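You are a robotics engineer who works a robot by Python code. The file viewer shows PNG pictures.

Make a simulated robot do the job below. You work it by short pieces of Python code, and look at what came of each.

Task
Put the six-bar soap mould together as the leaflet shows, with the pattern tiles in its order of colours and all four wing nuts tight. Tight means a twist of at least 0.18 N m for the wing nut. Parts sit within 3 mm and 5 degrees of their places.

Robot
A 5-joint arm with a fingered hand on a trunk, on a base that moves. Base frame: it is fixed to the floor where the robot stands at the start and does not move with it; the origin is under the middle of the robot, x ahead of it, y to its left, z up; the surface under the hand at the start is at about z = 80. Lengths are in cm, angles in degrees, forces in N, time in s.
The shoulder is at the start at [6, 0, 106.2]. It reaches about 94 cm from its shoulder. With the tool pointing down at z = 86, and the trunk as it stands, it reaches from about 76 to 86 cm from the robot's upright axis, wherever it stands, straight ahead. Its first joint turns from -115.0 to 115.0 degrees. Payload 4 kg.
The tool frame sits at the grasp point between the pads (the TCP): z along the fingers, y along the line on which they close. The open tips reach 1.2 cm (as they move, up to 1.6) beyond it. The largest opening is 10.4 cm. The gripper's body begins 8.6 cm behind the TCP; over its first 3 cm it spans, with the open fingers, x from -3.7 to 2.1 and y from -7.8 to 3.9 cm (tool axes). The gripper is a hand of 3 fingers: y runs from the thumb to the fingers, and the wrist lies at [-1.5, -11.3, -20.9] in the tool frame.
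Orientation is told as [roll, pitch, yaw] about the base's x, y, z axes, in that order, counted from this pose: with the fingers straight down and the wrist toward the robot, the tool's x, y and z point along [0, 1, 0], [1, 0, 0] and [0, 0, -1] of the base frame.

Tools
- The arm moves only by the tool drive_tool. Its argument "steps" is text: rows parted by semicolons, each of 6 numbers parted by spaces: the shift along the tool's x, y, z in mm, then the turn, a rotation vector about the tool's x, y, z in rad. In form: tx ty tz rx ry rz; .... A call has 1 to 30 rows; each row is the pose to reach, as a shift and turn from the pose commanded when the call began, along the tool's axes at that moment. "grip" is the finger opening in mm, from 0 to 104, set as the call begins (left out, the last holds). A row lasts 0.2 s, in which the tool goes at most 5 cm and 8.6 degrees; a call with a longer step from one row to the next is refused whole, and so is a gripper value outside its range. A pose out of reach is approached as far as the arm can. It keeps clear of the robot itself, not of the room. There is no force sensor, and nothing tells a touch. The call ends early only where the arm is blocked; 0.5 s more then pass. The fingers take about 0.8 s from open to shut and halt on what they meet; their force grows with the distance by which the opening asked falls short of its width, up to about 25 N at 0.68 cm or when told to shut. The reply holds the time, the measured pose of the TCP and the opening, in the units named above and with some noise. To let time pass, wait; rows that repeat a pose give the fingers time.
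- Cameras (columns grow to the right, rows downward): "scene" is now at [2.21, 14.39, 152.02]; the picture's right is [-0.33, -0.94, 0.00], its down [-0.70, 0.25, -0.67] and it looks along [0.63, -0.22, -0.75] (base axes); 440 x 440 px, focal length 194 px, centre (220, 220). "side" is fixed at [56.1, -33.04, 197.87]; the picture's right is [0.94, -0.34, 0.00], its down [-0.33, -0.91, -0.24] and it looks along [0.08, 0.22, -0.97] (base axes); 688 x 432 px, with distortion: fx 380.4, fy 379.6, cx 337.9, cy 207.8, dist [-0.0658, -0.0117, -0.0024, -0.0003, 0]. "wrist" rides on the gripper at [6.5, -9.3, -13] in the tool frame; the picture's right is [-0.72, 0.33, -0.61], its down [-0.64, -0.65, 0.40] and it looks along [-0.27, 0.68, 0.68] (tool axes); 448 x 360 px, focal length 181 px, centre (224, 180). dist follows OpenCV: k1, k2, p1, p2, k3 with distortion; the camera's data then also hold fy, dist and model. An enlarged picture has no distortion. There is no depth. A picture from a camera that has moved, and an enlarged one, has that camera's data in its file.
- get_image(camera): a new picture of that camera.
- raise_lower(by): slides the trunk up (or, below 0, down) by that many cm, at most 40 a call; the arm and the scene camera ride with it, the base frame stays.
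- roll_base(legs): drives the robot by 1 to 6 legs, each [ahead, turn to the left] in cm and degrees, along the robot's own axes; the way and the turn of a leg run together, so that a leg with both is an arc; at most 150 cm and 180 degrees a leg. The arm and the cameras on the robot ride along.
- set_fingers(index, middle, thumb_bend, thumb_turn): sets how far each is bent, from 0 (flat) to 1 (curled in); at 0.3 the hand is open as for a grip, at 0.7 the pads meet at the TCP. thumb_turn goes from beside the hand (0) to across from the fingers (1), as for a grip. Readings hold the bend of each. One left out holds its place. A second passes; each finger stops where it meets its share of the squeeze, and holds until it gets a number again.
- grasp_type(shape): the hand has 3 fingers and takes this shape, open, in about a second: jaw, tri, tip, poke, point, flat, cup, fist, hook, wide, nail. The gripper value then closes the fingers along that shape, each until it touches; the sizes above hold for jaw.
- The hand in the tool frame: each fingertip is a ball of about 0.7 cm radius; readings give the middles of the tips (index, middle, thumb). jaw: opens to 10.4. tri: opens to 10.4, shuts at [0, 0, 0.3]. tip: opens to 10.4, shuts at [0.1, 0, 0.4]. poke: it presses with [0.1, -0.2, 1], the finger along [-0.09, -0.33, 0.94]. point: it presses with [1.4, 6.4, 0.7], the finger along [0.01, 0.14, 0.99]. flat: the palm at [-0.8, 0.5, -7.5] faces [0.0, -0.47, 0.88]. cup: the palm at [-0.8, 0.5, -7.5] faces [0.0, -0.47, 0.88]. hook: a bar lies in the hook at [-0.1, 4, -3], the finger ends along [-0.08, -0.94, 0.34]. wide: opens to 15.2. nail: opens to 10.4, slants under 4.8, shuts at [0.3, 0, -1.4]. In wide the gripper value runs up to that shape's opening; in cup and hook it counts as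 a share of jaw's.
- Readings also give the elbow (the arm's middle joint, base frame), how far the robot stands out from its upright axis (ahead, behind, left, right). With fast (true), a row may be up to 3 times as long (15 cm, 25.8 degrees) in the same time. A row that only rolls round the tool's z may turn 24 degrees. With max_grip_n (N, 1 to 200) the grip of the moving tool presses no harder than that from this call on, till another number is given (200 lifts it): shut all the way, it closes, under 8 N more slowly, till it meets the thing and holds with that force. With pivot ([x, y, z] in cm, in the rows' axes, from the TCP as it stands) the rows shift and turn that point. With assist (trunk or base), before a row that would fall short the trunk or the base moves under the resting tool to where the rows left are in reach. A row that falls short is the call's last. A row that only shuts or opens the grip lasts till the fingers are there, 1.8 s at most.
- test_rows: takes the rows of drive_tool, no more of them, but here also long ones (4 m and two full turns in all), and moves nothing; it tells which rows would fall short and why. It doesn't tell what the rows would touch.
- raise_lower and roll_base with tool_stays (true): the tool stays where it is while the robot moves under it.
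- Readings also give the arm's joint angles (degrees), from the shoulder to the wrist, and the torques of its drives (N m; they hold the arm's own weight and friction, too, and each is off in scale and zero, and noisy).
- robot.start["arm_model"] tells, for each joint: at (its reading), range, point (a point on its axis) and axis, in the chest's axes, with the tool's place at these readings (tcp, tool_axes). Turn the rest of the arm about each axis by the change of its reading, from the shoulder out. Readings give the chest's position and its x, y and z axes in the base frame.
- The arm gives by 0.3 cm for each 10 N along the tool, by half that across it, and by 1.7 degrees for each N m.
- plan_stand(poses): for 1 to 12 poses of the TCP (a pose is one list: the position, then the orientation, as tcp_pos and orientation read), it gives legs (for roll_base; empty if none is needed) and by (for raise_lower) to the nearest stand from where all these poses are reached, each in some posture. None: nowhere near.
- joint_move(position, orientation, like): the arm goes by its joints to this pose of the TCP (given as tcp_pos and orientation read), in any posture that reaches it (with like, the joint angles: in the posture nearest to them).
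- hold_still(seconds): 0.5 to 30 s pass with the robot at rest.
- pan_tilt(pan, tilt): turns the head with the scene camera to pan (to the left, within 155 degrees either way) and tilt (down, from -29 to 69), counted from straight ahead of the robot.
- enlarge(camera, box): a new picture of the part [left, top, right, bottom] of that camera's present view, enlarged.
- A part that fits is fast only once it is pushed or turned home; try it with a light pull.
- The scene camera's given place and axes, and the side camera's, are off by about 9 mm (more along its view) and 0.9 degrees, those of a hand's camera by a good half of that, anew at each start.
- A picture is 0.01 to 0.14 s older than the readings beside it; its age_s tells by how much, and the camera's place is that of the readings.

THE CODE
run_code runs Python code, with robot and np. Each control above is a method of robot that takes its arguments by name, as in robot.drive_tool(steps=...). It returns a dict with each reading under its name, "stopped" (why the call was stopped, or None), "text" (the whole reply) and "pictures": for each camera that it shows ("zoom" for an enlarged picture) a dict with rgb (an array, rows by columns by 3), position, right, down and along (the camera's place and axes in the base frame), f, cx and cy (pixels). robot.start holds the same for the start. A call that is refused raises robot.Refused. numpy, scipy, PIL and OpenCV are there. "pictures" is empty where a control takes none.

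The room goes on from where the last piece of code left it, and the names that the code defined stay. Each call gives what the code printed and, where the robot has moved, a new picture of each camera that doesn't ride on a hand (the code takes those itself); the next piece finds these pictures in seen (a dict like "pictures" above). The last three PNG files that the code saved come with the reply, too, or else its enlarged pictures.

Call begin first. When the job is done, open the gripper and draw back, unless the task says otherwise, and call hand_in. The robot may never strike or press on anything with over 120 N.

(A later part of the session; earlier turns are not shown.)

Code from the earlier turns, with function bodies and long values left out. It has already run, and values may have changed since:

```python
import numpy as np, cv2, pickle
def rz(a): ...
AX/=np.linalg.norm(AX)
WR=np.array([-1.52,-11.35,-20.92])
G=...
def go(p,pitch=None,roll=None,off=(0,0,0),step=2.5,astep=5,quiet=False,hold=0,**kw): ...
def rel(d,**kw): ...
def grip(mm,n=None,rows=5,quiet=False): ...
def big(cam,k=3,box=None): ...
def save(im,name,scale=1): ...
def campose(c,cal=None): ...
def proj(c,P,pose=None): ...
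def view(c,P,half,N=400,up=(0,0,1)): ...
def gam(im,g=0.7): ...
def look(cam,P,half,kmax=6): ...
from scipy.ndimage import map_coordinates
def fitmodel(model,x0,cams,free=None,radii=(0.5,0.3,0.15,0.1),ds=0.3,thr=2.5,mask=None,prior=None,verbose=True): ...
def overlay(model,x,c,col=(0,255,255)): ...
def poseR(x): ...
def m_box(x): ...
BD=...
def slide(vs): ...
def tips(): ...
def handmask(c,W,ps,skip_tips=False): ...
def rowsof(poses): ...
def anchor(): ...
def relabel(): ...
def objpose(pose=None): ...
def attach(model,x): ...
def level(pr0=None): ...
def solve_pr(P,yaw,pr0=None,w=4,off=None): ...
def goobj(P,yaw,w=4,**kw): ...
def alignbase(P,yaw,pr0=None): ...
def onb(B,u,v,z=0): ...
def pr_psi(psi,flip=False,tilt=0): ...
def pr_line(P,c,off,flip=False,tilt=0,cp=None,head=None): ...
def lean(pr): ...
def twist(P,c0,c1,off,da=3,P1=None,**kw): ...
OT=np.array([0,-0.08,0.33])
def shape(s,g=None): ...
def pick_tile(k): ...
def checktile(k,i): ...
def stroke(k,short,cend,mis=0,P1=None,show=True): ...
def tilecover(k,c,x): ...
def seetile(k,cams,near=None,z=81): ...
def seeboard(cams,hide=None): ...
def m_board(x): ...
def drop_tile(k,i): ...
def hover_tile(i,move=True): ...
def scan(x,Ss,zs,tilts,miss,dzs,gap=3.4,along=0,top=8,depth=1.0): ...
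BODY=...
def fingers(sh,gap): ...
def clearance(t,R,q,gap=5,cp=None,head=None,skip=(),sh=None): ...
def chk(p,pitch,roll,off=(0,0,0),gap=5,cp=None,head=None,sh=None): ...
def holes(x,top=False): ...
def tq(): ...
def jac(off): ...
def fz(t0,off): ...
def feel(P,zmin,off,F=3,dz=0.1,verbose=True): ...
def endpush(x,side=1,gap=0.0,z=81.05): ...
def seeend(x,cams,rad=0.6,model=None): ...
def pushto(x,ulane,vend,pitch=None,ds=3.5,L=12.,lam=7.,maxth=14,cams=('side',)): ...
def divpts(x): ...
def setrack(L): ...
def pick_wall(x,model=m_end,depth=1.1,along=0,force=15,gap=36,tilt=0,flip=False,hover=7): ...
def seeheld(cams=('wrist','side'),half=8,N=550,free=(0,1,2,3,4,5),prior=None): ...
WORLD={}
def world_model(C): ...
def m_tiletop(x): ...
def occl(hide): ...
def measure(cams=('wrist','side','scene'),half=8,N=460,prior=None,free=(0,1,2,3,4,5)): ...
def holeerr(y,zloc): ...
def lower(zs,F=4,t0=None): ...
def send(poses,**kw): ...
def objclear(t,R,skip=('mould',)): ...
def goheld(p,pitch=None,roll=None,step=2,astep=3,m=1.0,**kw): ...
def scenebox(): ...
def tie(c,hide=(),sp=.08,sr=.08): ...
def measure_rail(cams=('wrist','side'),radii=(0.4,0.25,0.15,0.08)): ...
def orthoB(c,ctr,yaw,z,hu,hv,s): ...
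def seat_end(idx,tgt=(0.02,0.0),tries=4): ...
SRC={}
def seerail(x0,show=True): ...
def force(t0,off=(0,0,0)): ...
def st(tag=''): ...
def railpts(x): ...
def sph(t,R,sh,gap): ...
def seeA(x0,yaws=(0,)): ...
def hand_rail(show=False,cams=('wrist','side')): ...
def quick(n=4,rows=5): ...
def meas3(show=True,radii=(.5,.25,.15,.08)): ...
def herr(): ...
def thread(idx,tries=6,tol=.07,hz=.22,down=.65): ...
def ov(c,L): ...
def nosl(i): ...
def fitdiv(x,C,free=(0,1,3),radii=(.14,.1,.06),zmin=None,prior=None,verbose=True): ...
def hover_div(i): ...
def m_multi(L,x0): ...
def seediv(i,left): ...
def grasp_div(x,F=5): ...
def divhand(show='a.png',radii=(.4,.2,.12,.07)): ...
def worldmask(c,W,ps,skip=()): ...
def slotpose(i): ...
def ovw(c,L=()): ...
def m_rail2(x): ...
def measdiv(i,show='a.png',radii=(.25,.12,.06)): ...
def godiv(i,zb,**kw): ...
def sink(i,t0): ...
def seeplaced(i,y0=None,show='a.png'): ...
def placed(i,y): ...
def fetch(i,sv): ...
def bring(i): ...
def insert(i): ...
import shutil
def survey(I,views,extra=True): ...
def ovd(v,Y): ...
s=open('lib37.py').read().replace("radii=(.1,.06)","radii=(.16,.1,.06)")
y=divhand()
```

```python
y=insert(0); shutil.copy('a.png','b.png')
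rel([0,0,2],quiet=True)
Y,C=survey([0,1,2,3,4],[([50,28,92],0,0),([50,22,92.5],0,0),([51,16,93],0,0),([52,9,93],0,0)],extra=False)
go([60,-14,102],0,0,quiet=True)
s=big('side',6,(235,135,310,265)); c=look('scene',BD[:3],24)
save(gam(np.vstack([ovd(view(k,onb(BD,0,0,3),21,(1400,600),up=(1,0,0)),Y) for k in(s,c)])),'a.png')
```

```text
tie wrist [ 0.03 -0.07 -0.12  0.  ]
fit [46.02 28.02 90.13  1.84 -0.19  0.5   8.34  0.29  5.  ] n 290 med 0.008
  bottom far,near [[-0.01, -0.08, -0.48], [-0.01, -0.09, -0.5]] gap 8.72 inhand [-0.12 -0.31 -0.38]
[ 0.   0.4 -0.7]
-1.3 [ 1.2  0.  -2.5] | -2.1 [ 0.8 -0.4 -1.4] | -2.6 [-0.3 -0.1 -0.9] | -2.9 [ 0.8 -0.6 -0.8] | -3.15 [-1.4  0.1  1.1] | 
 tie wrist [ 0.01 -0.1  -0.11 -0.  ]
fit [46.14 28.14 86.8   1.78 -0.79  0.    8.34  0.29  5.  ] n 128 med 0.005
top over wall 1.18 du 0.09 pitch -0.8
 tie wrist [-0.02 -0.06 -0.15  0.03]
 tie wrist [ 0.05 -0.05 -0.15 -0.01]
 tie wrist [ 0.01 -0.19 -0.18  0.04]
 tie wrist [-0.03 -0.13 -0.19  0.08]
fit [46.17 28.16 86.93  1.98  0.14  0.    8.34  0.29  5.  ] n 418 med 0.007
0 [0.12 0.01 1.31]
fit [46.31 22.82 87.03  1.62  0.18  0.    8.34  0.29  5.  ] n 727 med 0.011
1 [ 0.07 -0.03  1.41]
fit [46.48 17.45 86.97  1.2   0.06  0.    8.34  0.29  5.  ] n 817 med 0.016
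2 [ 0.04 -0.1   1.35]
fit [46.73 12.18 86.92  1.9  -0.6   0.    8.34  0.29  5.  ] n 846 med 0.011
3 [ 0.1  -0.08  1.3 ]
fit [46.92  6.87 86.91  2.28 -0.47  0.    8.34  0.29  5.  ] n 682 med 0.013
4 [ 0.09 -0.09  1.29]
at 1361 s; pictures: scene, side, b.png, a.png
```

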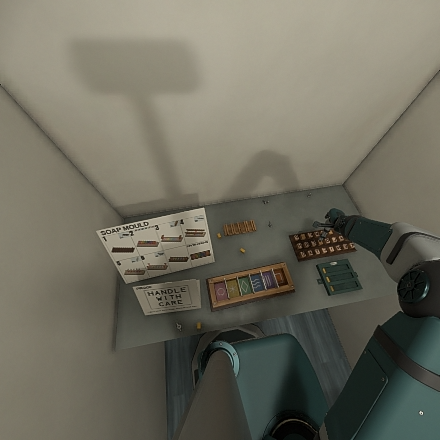

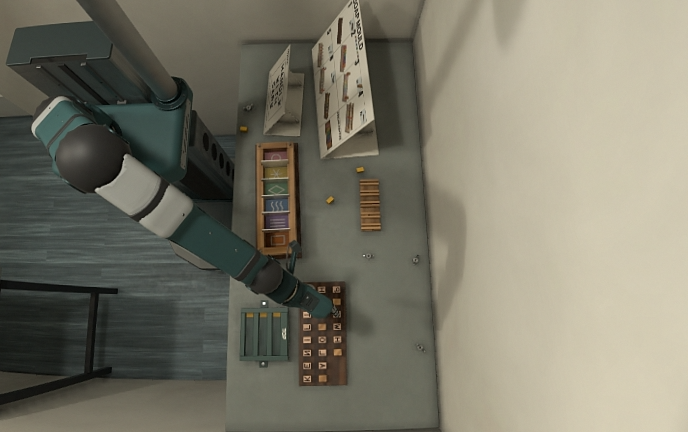

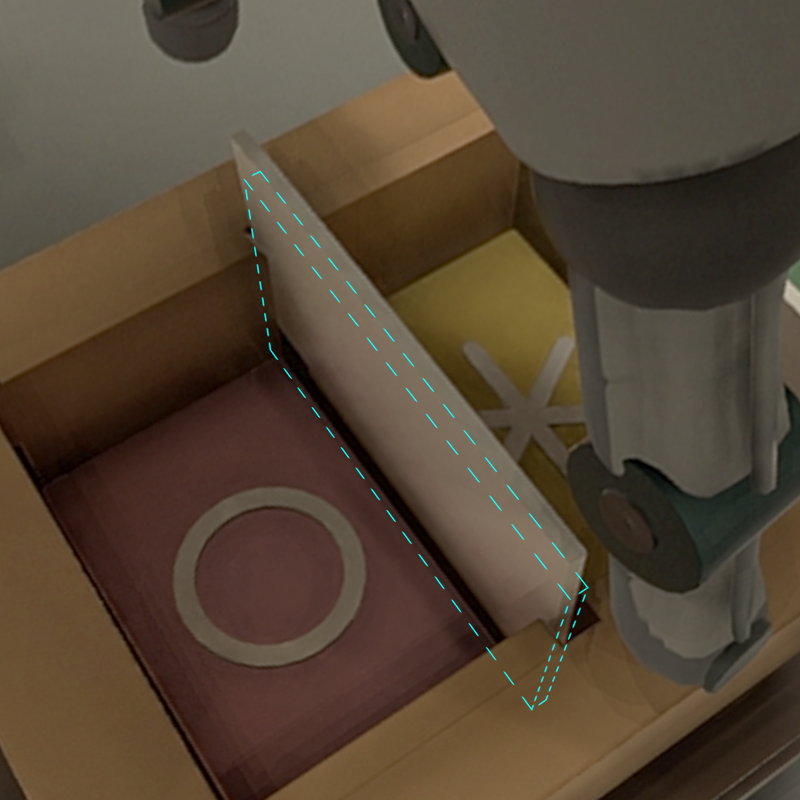

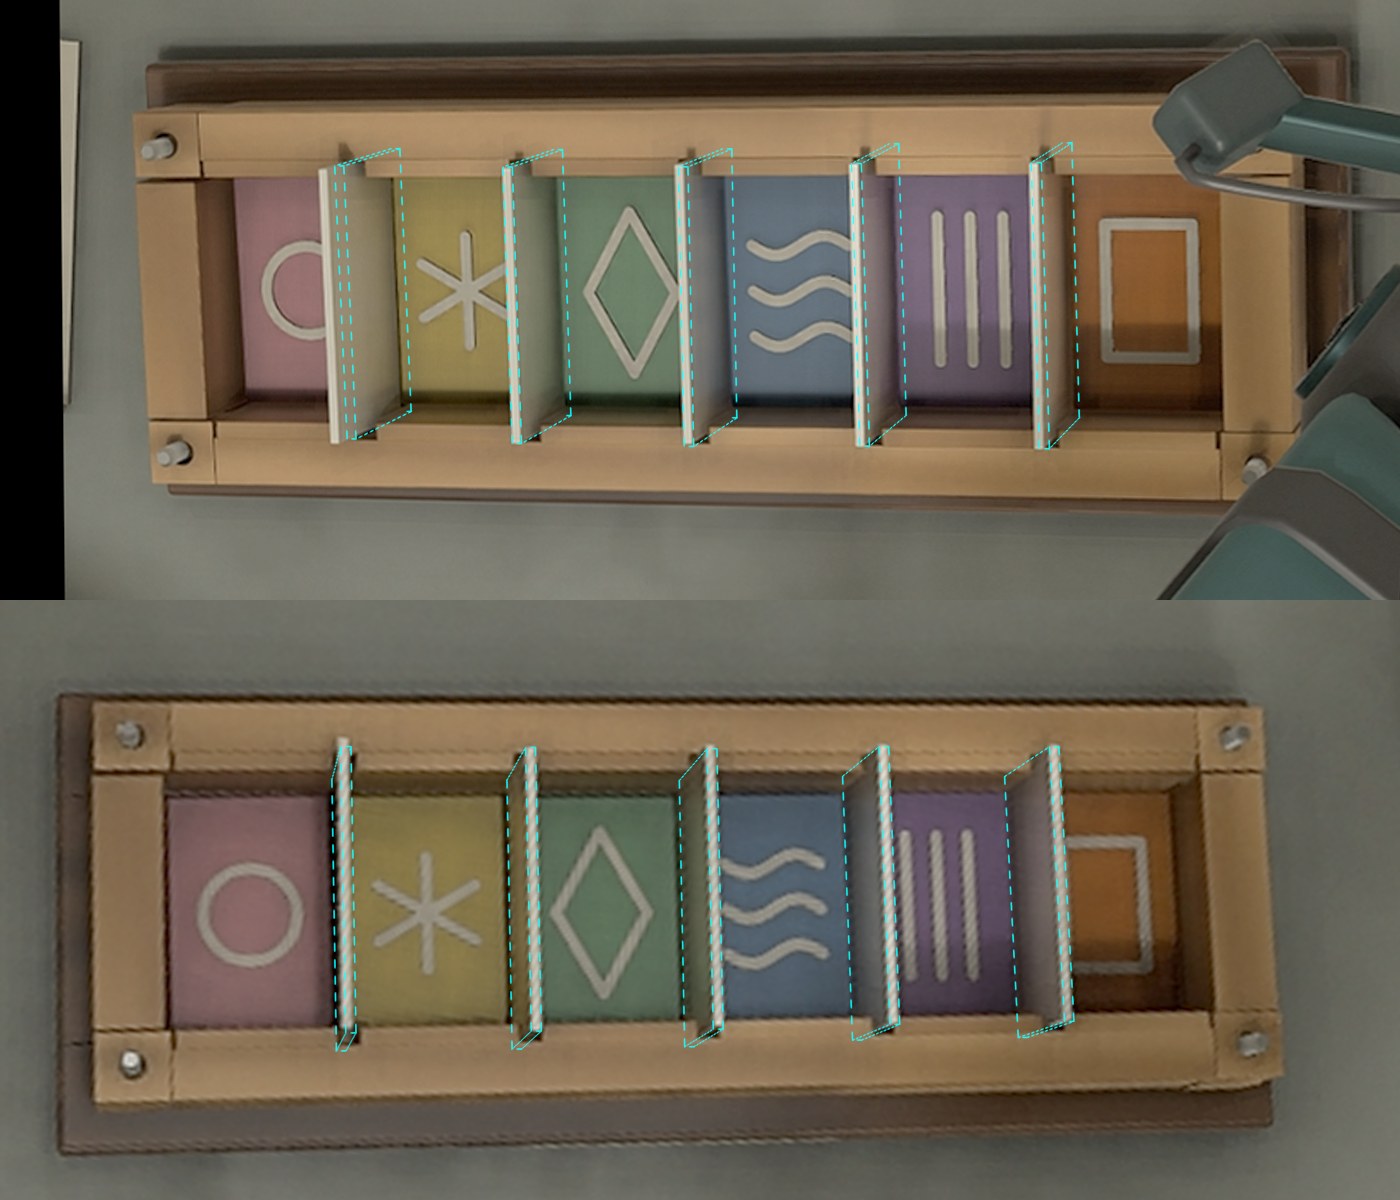

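```python
WORLD.pop('div0')
y0=Y[0].copy(); y0[2]=87.82; y0[1]+=.05
mk=lambda c,W,ps: worldmask(c,W,ps)&(W[:,2]>85.75)
y=fitmodel(m_box,y0,[s,c,C[0]],free=[0,1,2,3,4,5],mask=mk,radii=(.15,.1,.06),thr=1.5,ds=.06,prior=[.2,.2,.5,3,2,2]+[1]*3); print((y[:3]-slotpose(0)[0])@rz(slotpose(0)[1]))
Y0=y
Q=slotpose(0)[0]
for nm in('pink','yellow'):
    m,x=WORLD[nm]
    z=fitmodel(m,x,[s,c,C[0]],free=[0,1,3],mask=lambda c,W,ps:worldmask(c,W,ps,skip=(nm,))&occl([(m_box,Y0)])(c,W,ps),radii=(.12,.08,.05),thr=1.5,ds=.1); print(nm,np.round((z[:3]-Q)@rz(slotpose(0)[1]),2))
V=[view(s,Q,6,600,up=(1,0,0)),view(c,Q,6,600,up=(1,0,0)),view(C[0],Q,6,600)]
save(gam(np.vstack([np.hstack([overlay(m_box,y,v)['rgb'] for v in V]),np.hstack([v['rgb'] for v in V])]),.6),'a.png')
```

```text
fit [46.2  28.31 87.96  1.75 -0.21 -3.32  8.34  0.29  5.  ] n 1195 med 0.008
[0.16 0.16 2.34]
fit [45.87 30.81 82.82  2.4   0.    0.    7.27  4.76  0.8 ] n 481 med 0.019
pink [-0.09  2.67 -2.8 ]
fit [46.05 25.6  82.82  2.1   0.    0.    7.27  4.76  0.8 ] n 215 med 0.010
yellow [-0.08 -2.54 -2.8 ]
at 1361 s; pictures: a.png
```

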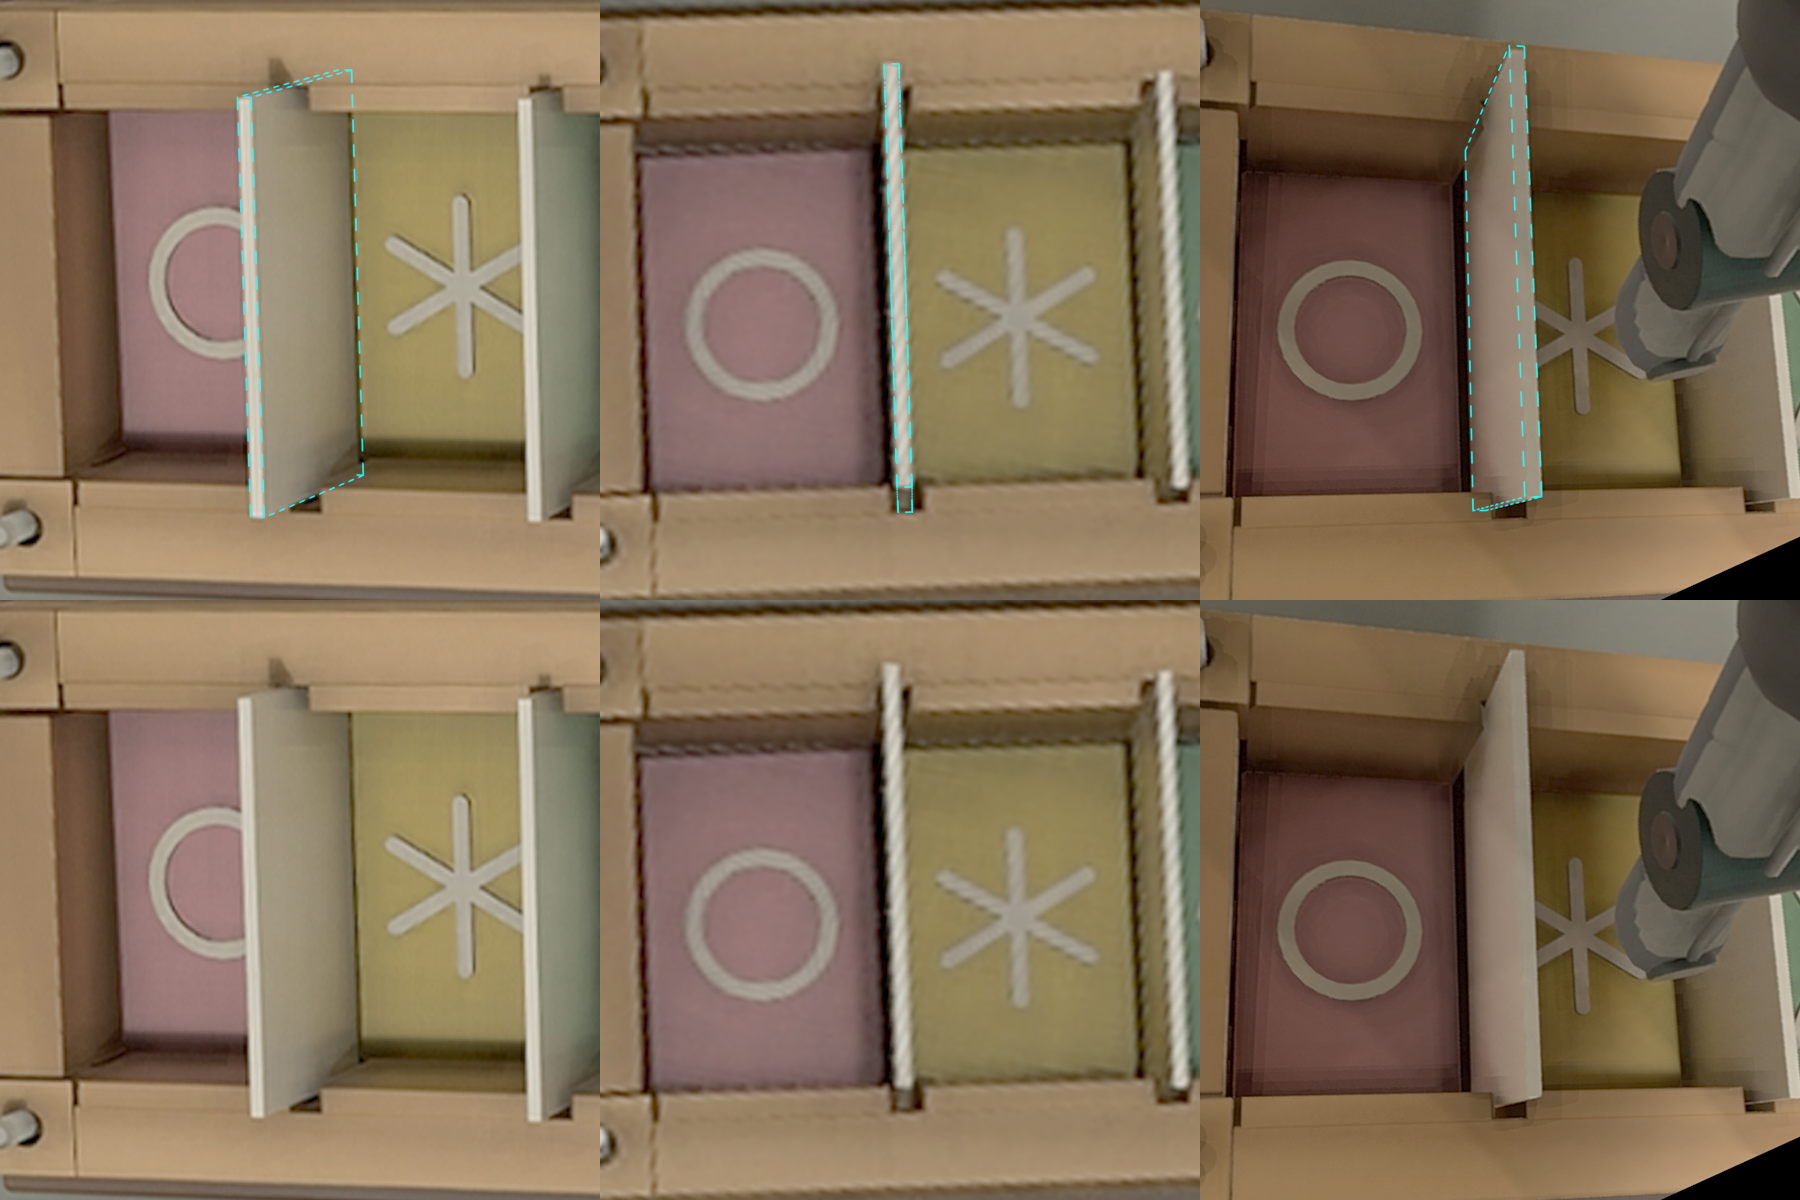

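```python
placed(1,Y[1])
Q,yq,_=slotpose(0)
x=Y0.copy(); P=x[:3]+poseR(x)@np.array([0,0,-.65]); pi,ro,psi=pr_line(P,yq,OT); print(pi,ro,psi)
go([52,20,97],pi,ro,OT,quiet=True); go(P+[0,0,5],pi,ro,OT,quiet=True); relabel(); go(P+[0,0,2.4],pi,ro,OT,quiet=True,step=1)
wt=tie(big('wrist',2.6,(20,105,330,360)),[(m_box,x)]); f,D=wt['corr']
# where the divider lies in my own (arm) coordinates
from scipy.optimize import fsolve
xa=x.copy(); xa[:3]=fsolve(lambda p:f(p)-x[:3],x[:3]); print(xa[:3]-x[:3])
xa[1]-=.04; xa[5]=0; xa[4]=0; xa[3]=yq
grasp_div(xa); attach(m_box,x)
rel([0,0,.2],step=.1,quiet=True)
t0=tq(); rel(rz(yq)@np.array([0,-.33,0]),step=.1,quiet=True); print(np.round(force(t0,OT),1))
y,b=measdiv(0)
```

```text
-0.09622811556638776 4.785897481389583 -3.8205480940629855
 tie wrist [ 0.05 -0.08 -0.13 -0.08]
[-0.07  0.08  0.13]
tips [[5.69, -0.03, -0.64], [-5.53, -0.18, -0.43]]
grip 8.44 [0.38, 0.99, 0.39, 0.98] [[-0.02, 4.79, 0.46], [-0.83, -0.23, -5.73], [-0.02, -4.65, 0.36]]
tips [[4.81, -0.06, -0.78], [-4.63, -0.09, -0.68]]
[-0.6  0.5  1.4]
 tie wrist [-0.04 -0.02 -0.18 -0.05]
fit [48.38 27.19 86.42  1.14  0.93 -3.89  8.34  0.29  5.  ] n 154 med 0.003
  bottom far,near [[2.22, -1.41, -4.25], [2.22, -1.31, -4.12]] gap 8.3 inhand [-0.82  2.11  1.48]
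at 1375 s; pictures: scene, side, a.png
```

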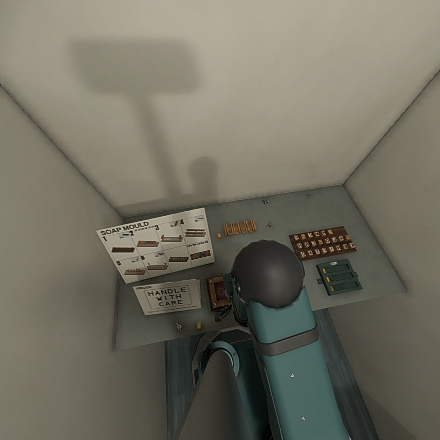

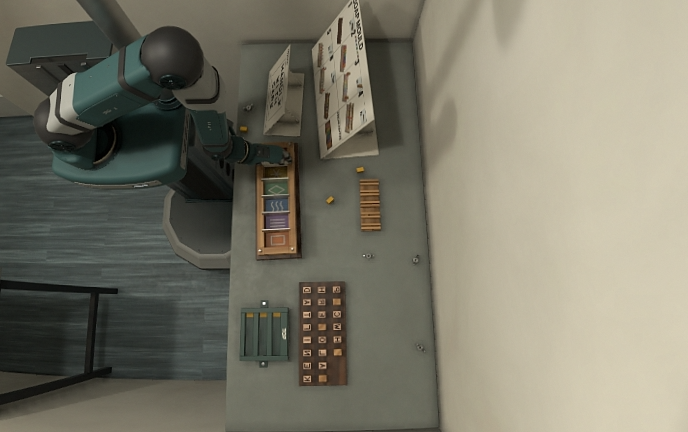

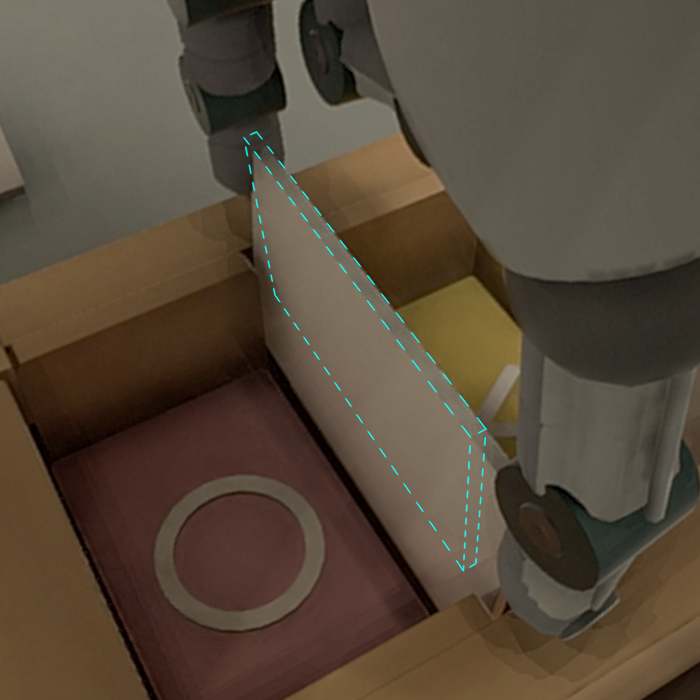

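```python
x=np.r_[G.cmd[0]+G.cmd[1]@OT+[0,0,.65],yq,0,0,8.34,.29,5.0]; attach(m_box,x); print(x[:3]-Q)
G.minclear=-.2
for k in range(3):
    rel([0,0,-.17],quiet=True); print(np.round(force(t0,OT),1),np.round(tips()[[0,2],2],2))
f=force(t0,OT)
if f[2]<3:
    rel(rz(yq)@np.array([0,.13,-.15]),step=.1,quiet=True); rel([0,0,-.12],quiet=True); print(np.round(force(t0,OT),1),np.round(tips()[[0,2],2],2))
w=look('wrist',Q,7); save(gam(view(w,Q,6,700)['rgb']),'a.png')
```

```text
[ 0.1  -0.13  2.67]
[-1.4 -0.2  2.1] [87.48 87.43]
[-1.6  0.   2.3] [87.25 87.21]
[-1.8 -0.1  2.5] [87.1  87.07]
[-1.6 -0.2  1.7] [86.82 86.79]
at 1378 s; pictures: scene, side, a.png
```

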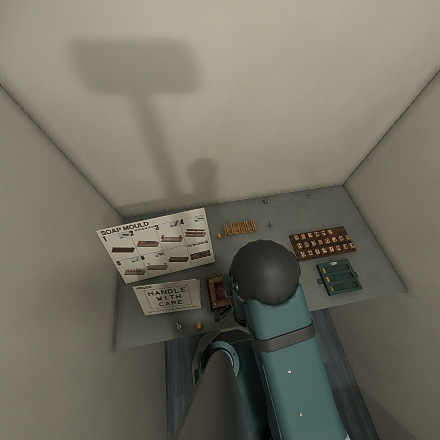

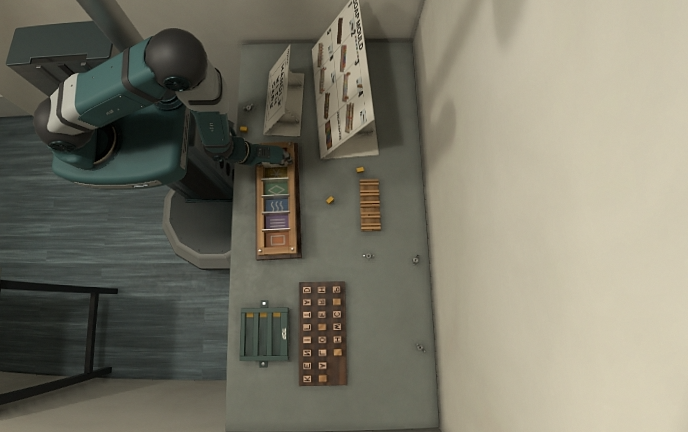

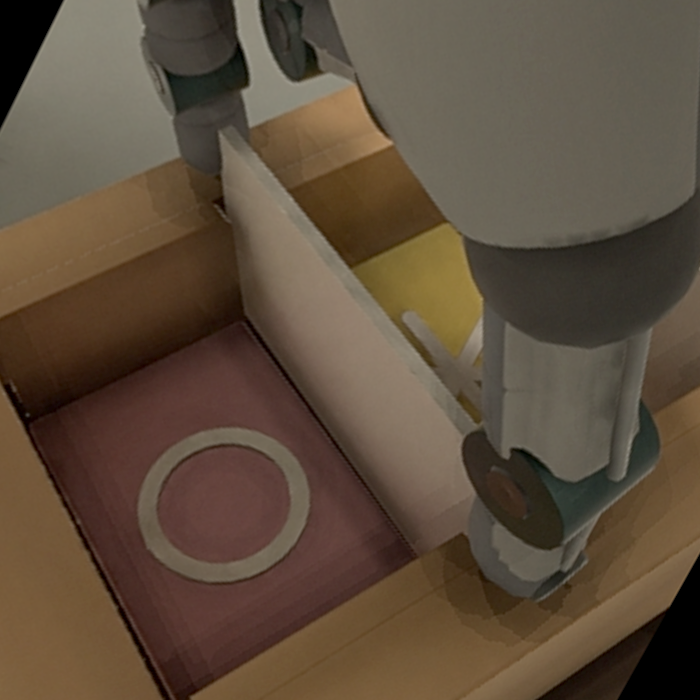

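```python
grip(100,15,rows=5,quiet=True); rel([0,0,4],step=.6,quiet=True); G.minclear=.4
Y,C=survey([0,1,2,3,4],[([50,28,92],0,0),([51,16,93],0,0)],extra=False)
go([60,-18,102],0,0,quiet=True)
s=big('side',6,(235,135,310,265)); c=tie(look('scene',BD[:3],24),[(m_box,y) for y in Y.values()])
for i in range(5):
    WORLD.pop('div%d'%i)
    Y[i]=fitmodel(m_box,Y[i],[s,c]+C,free=[0,1,2,3,4,5],mask=mk,radii=(.13,.09,.06),thr=1.5,ds=.06,prior=[.2,.2,.5,3,2,2]+[1]*3); placed(i,Y[i])
save(gam(np.vstack([ovd(view(k,onb(BD,0,0,3),21,(1400,600),up=(1,0,0)),Y) for k in(s,c)])),'a.png')
save(gam(np.hstack([ovd(view(k,onb(BD,0,vv,4),8,700),Y) for k,vv in zip(C,(8,-4))])),'b.png')
```

```text
tie wrist [ 0.05 -0.09 -0.1  -0.06]
 tie wrist [ 0.07 -0.17 -0.12  0.05]
fit [46.15 28.06 86.8   2.38 -1.64  0.    8.34  0.29  5.  ] n 450 med 0.006
0 [ 0.1  -0.09  1.18]
fit [46.33 22.81 87.    1.81  0.48  0.    8.34  0.29  5.  ] n 370 med 0.008
1 [ 0.08 -0.04  1.38]
fit [46.47 17.56 87.09  2.18 -0.3   0.    8.34  0.29  5.  ] n 340 med 0.005
2 [0.04 0.01 1.47]
fit [46.57 12.22 86.99  4.1  -1.77  0.    8.34  0.29  5.  ] n 339 med 0.007
3 [-0.06 -0.03  1.37]
fit [46.82  7.01 87.06  3.84 -0.63  0.    8.34  0.29  5.  ] n 271 med 0.010
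4 [-0.    0.05  1.44]
 tie scene [-0.02 -0.08 -0.13  0.02]
fit [46.2  28.06 86.76  2.13 -0.96 -4.51  8.34  0.29  5.  ] n 1133 med 0.020
fit [46.32 22.8  87.16  1.27 -1.6  -5.94  8.34  0.29  5.  ] n 1077 med 0.014
fit [46.48 17.47 87.19  1.72 -0.62  5.61  8.34  0.29  5.  ] n 1092 med 0.013
fit [46.65 12.24 87.06  1.89  1.05  3.99  8.34  0.29  5.  ] n 1026 med 0.023
fit [46.94  6.95 87.04  1.89  0.82 -2.99  8.34  0.29  5.  ] n 969 med 0.022
at 1392 s; pictures: scene, side, a.png, b.png
```

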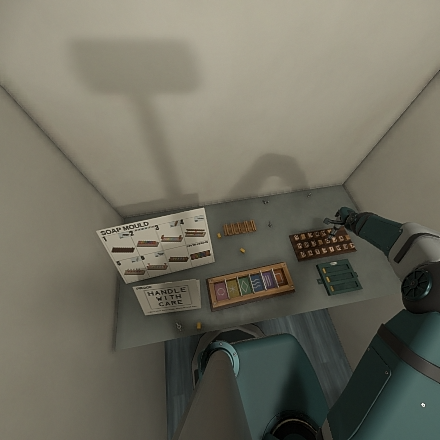

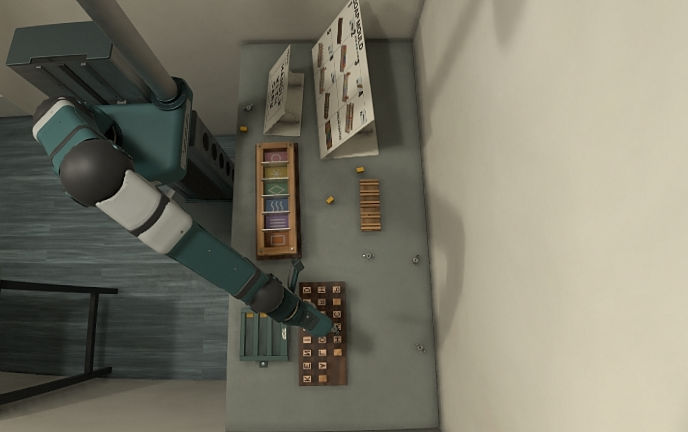

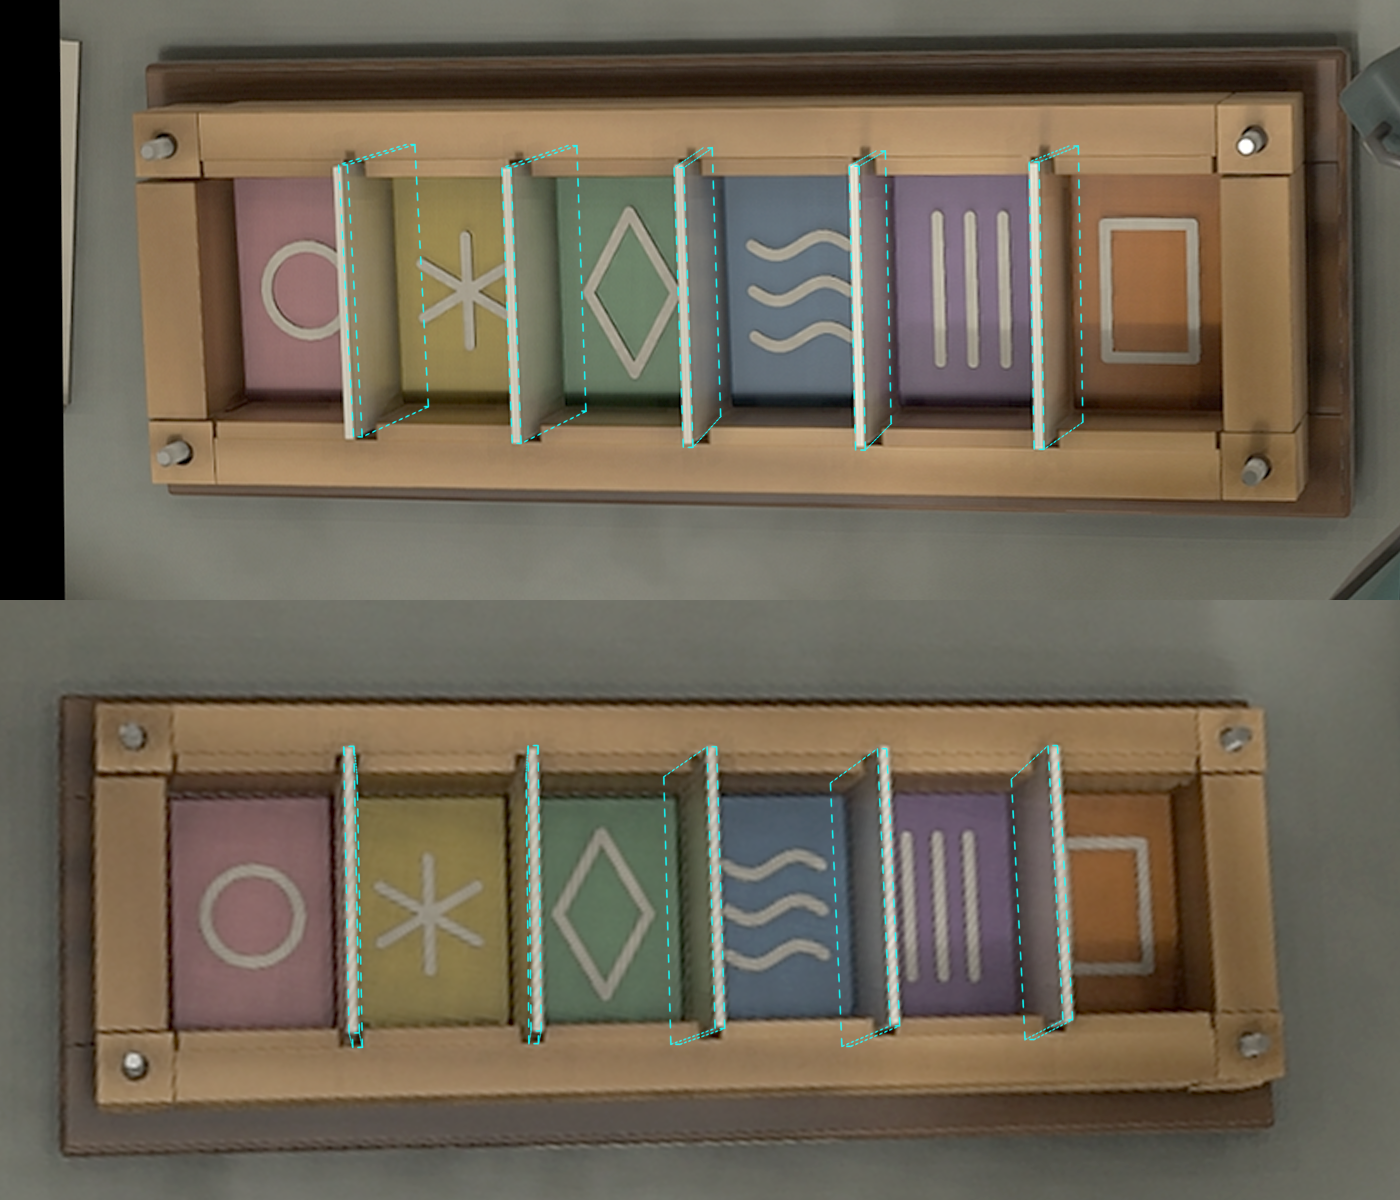

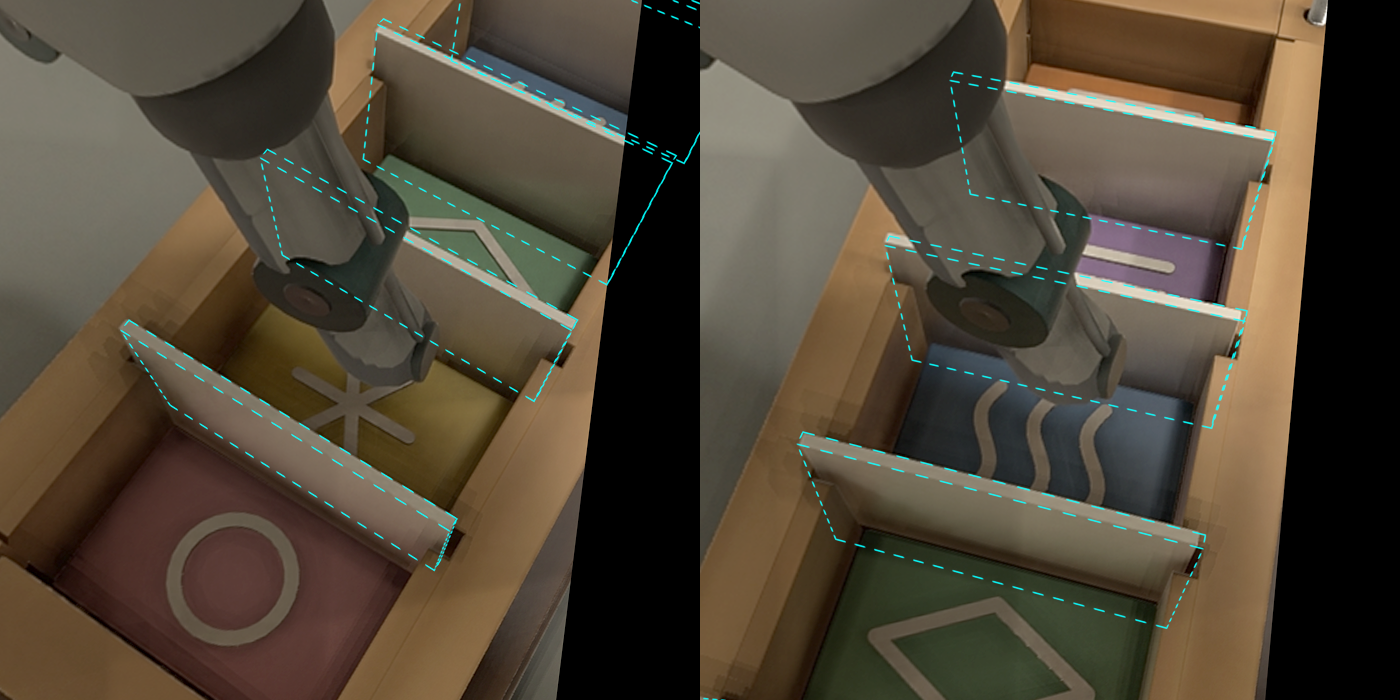

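```python
code='''
def strip(c,i,z=87.02):
    Q,yq,_=slotpose(i); vs=np.arange(-.6,.601,.01); us=np.linspace(-3,3,25)
    W=(Q+[0,0,z-Q[2]])+np.array([(u,v,0) for u in us for v in vs])@rz(yq).T; uv=proj(c,W)
    I=map_coordinates(c['rgb'].astype(float).min(2),[uv[:,1]-.0,uv[:,0]-.0],order=1).reshape(len(us),-1).mean(0)
    base=max(I[:25].mean(),I[-25:].mean()); w=np.clip(I-(base+I.max())/2,0,None); v=(w*vs).sum()/w.sum()
    C=(campose(c)[0]-Q)@rz(yq); return v,(v-C[1])/(C[2]-(z-Q[2]))
def divtops(s,c):
    for i in range(5):
        (v1,k1),(v2,k2)=strip(s,i),strip(c,i); dz=(v1-v2)/(k1-k2)
        print(i,'v %.2f'%(v1-k1*dz),'top over wall %.2f'%(1.4+dz),'(slopes %.2f %.2f)'%(k1,k2))
'''
open('lib41.py','w').write(code); exec(code); divtops(s,c)
for i in range(5): Q,yq,_=slotpose(i); placed(i,np.r_[Q+[0.08,0,1.4],yq,0,0,8.34,.29,5.0])
NP={'n1':[35.4,50,80.8],'n2':[74.4,-1.1,80.8],'n3':[88.6,-2.7,80.8],'n4':[88.6,-28.2,80.8]}
ims=[]
for cam in('side','scene'):
    ims.append(np.hstack([view(look(cam,p,4),p,3,400,up=(1,0,0))['rgb'] for p in NP.values()]))
save(gam(np.vstack(ims),.6),'a.png')
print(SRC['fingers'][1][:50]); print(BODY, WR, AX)
```

```text
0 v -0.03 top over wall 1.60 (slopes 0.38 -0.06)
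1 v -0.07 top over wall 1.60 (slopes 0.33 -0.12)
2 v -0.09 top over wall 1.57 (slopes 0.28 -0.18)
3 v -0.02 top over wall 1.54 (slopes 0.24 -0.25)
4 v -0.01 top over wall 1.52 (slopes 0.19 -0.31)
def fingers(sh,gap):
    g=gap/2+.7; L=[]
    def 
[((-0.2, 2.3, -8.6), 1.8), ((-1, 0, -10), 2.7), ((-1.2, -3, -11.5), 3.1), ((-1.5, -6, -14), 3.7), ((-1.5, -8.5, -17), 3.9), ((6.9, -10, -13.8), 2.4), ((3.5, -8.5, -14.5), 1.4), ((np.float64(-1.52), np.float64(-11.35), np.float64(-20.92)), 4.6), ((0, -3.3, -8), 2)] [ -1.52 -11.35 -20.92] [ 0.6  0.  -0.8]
at 1392 s; pictures: a.png
```

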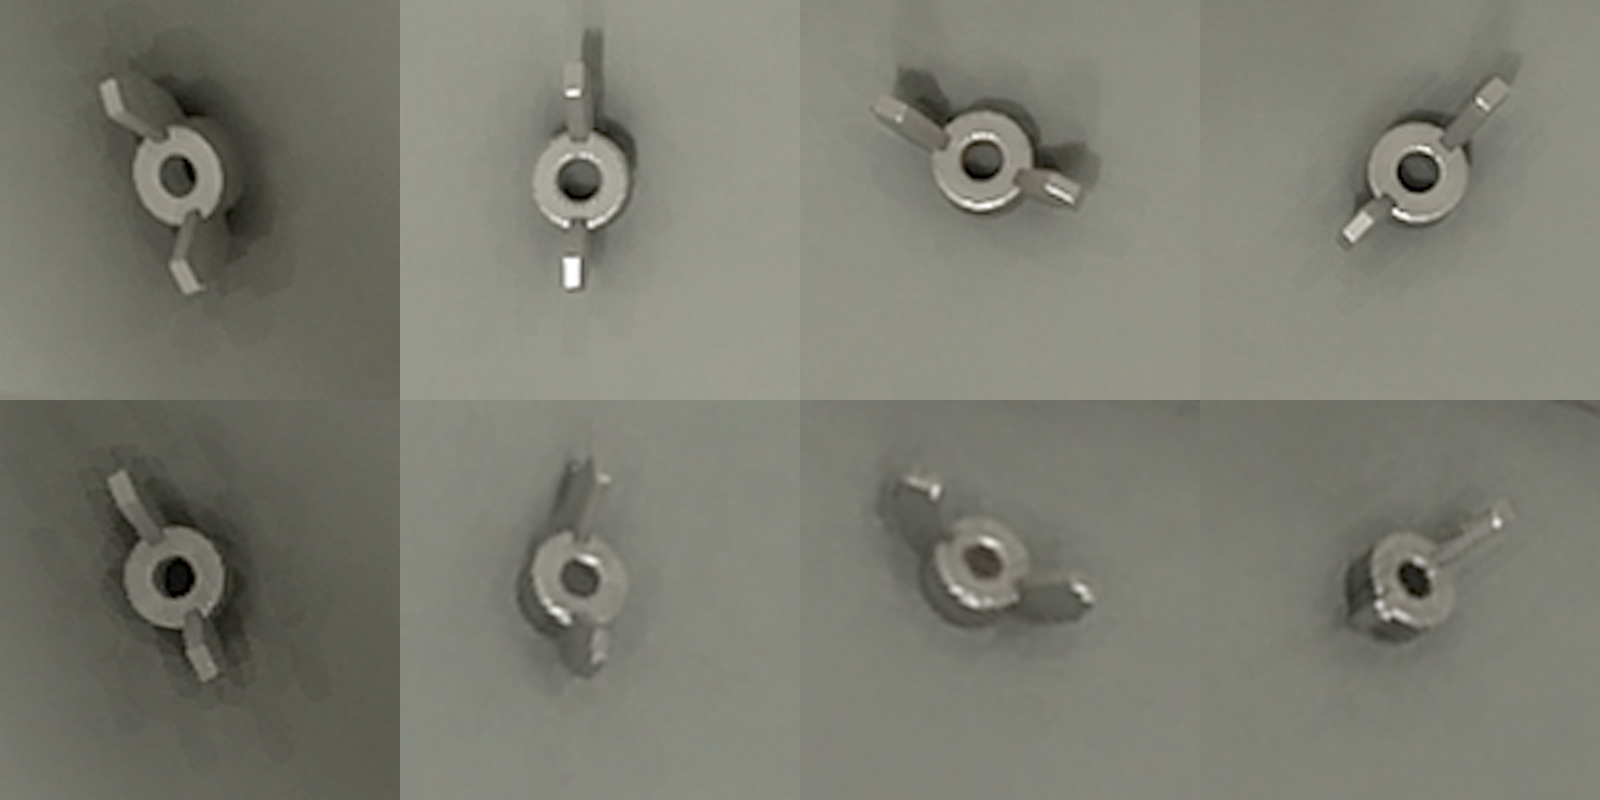

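```python
go([58,2,102],0,0,quiet=True); slide(-2.6); anchor()
N2=np.array([74.7,-1.0,80.8]); NV=[]
for p in([72,12,88],[80,8,87],[74.5,-1,87],[77,-5,86]):
    go([p[0],p[1],93],0,0,quiet=True); go(p,0,0,quiet=True); NV.append(look('wrist',N2,3)); rel([0,0,5],quiet=True)
save(gam(np.hstack([view(c,N2,2.4,450)['rgb'] for c in NV]),.6),'a.png')
print([np.round(campose(c)[0],1) for c in NV])
```

```text
base [  7.95   3.36 128.12] head -90.1 shoulder [  7.94  -2.64 128.12]
[array([ 62.4,  16.1, 100.1]), array([70.6, 12.8, 99. ]), array([65.8,  5. , 99. ]), array([68.5,  1.4, 98. ])]
at 1411 s; pictures: scene, side, a.png
```

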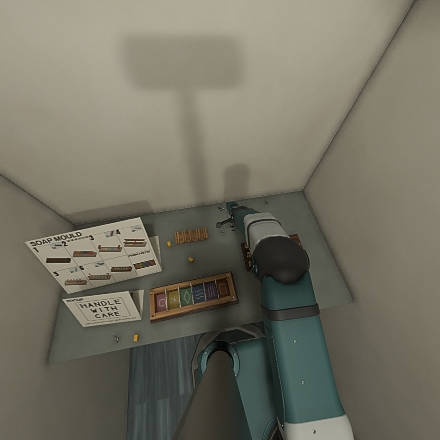

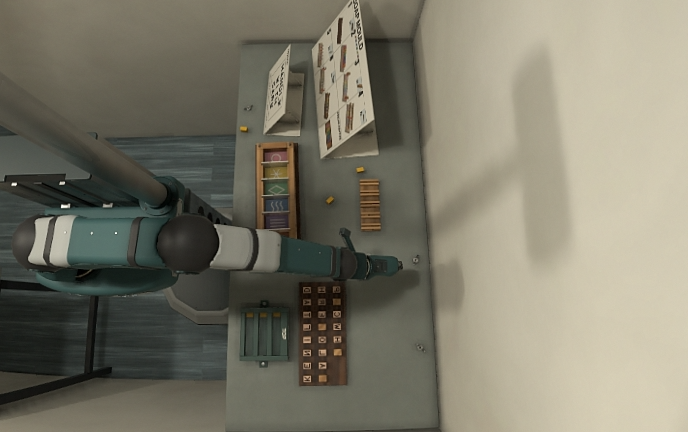

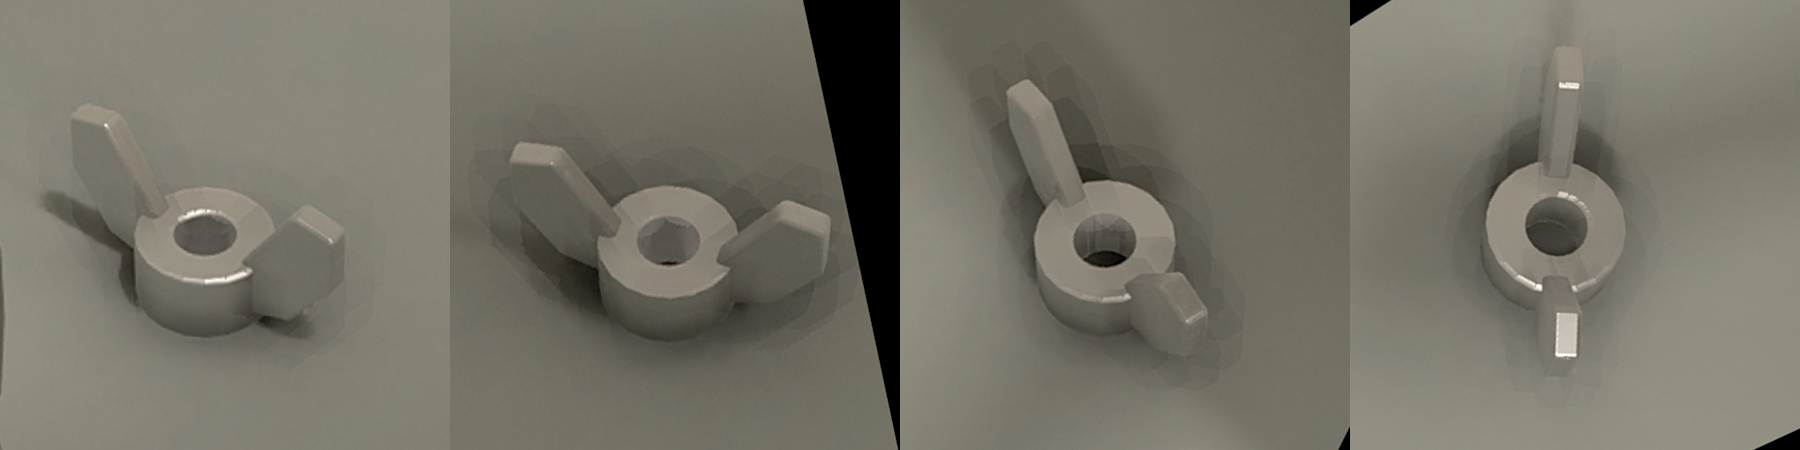

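```python
def circ(r,z,a0=0,a1=360,n=16):
    a=np.radians(np.linspace(a0,a1,n+1)); P=np.c_[r*np.cos(a),r*np.sin(a),np.full(n+1,z)]; return [(P[i],P[i+1]) for i in range(n)]
def m_hub(x): return circ(x[6],0,25,155,6)+circ(x[6],0,205,335,6)+circ(x[7],0,n=12),[],poseR(x),x[:3]
h=fitmodel(m_hub,[74.7,-1.0,80.85,0,0,0,.75,.32],NV,free=[0,1,2,6,7],radii=(.3,.15,.08,.05),thr=1.5,ds=.08)
def planeview(c,P0,yaw,off,r=2.2,z0=79.8,z1=82.2,s=200):
    a,z=np.meshgrid(np.arange(-r,r,1/s),np.arange(z1,z0,-1/s)); W=np.c_[a.ravel(),np.full(a.size,off),np.zeros(a.size)]@rz(yaw).T+[P0[0],P0[1],0]; W[:,2]=z.ravel()
    m=proj(c,W).reshape(*a.shape,2).astype(np.float32); im=cv2.remap(c['rgb'],m[...,0],m[...,1],cv2.INTER_CUBIC); im=gam(im,.6).copy()
    for aa in np.arange(-2,2.1,.5):
        for zz in np.arange(80,82.1,.5): cv2.circle(im,(int((aa+r)*s),int((z1-zz)*s)),2,(0,255,255),-1)
    return im
save(np.vstack([planeview(c,h,0,.14) for c in NV[:2]]),'a.png')
```

```text
fit [74.71 -0.8  80.77  0.    0.    0.    0.76  0.34] n 218 med 0.008
at 1411 s; pictures: a.png
```

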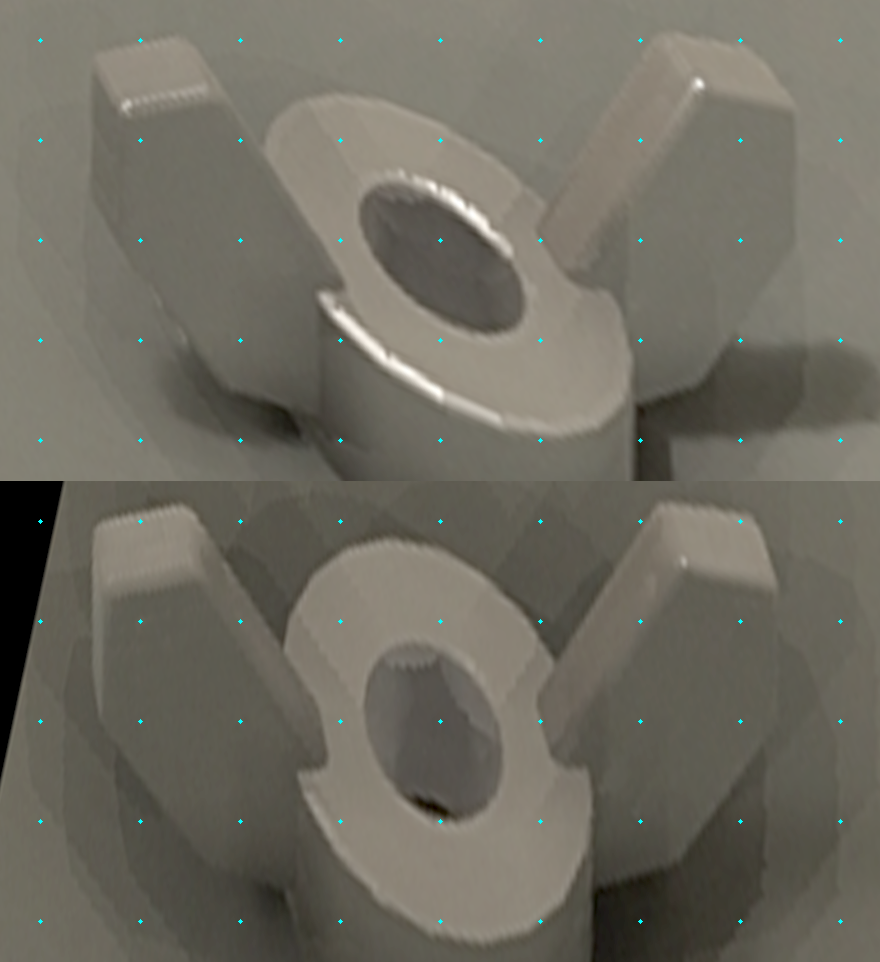

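```python
code='''
def circ(r,z,a0=0,a1=360,n=16):
    a=np.radians(np.linspace(a0,a1,n+1)); P=np.c_[r*np.cos(a),r*np.sin(a),np.full(n+1,z)]; return [(P[i],P[i+1]) for i in range(n)]
WP=[(.58,.80),(1.2,1.75),(1.68,1.65),(1.68,1.0),(1.17,.3)]
_NE=circ(.76,.78,22,158,6)+circ(.76,.78,202,338,6)+circ(.335,.78,n=12)
for s_ in(1,-1):
    for t_ in(.14,-.14):
        for a_,b_ in zip(WP[:-1],WP[1:]): _NE.append((np.array([s_*a_[0],t_,a_[1]]),np.array([s_*b_[0],t_,b_[1]])))
    for a_ in WP[1:3]: _NE.append((np.array([s_*a_[0],-.14,a_[1]]),np.array([s_*a_[0],.14,a_[1]])))
_NE+=circ(.76,0,22,158,6)+circ(.76,0,202,338,6)
_NB=[((-.52,-.52,.02),(.52,.52,.76)),((-.68,-.3,.02),(.68,.3,.76)),((-.3,-.68,.02),(.3,.68,.76))]
for s_ in(1,-1):
    for r0,r1,z0,z1 in((.75,1.15,.32,1.02),(.95,1.4,.65,1.33),(1.12,1.66,1.02,1.62)):
        _NB.append(((min(s_*r0,s_*r1),-.125,z0),(max(s_*r0,s_*r1),.125,z1)))
def m_nut(x): return _NE,_NB,poseR(x),x[:3]
def nutmask(x,extra=None):
    """drops the hub's foot where it faces away, and what the hand hides"""
    def mk(c,W,ps):
        L=(W-x[:3])@poseR(x); d=(ps[0]-x[:3])@poseR(x); foot=L[:,2]<.2
        ok=~foot|((L[:,:2]@d[:2])/np.linalg.norm(d[:2])>.25)
        ok&=handmask(c,W,ps)
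        return ok if extra is None else ok&extra(c,W,ps)
    return mk
def fitnut(x,C,free=(0,1,3),radii=(.25,.12,.07,.04),prior=None,verbose=True):
    x=np.array(x,float)
    for r in radii[:-1]: x=fitmodel(m_nut,x,C,free=list(free),mask=nutmask(x),radii=(r,),thr=1.5,ds=.06,prior=prior,verbose=False)
    return fitmodel(m_nut,x,C,free=list(free),mask=nutmask(x),radii=radii[-1:],thr=1.5,ds=.06,prior=prior,verbose=verbose)
def nutpic(x,C,half=2.6,N=450,raw=False):
    V=[view(c,x[:3]+[0,0,.8],half,N,up=(1,0,0) if c['cam']=='side' else (0,0,1)) for c in C]
    im=np.hstack([overlay(m_nut,x,v)['rgb'] for v in V])
    return gam(np.vstack([im,np.hstack([v['rgb'] for v in V])]) if raw else im,.6)
'''
open('lib42.py','w').write(code); exec(code)
n2=fitnut([74.71,-.8,80,0,0,0],NV,free=(0,1,2,3)); save(nutpic(n2,NV),'b.png'); n2[2]=80
grip(50,15)
P=n2[:3]+[0,0,1.3]; pi,ro,psi=pr_line(P,n2[3],OT); print(pi,ro,psi)
go(P+[0,0,7],pi,ro,OT,quiet=True); relabel(); go(P+[0,0,1.6],pi,ro,OT,quiet=True,step=1)
w=look('wrist',n2[:3],4); x=fitnut(n2,[w]); print(np.round((tips()[[0,2]]-x[:3])@rz(x[3]),2)); save(nutpic(x,[w],4,700),'a.png')
```

```text
fit [74.7  -0.78 80.   -0.24  0.    0.  ] n 706 med 0.009
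grip 4.91 [0.5, 0.93, 0.51, 1.0] [[0.05, 3.24, 0.38], [-0.91, -0.42, -4.7], [-0.05, -3.25, 0.29]]
-0.0017713716752488845 0.6498566897678018 -0.5189909325362407
fit [74.7  -0.8  80.   -0.38  0.    0.  ] n 261 med 0.006
[[ 3.23  0.1   2.73]
 [-3.26 -0.01  2.84]]
at 1416 s; pictures: scene, side, b.png, a.png
```

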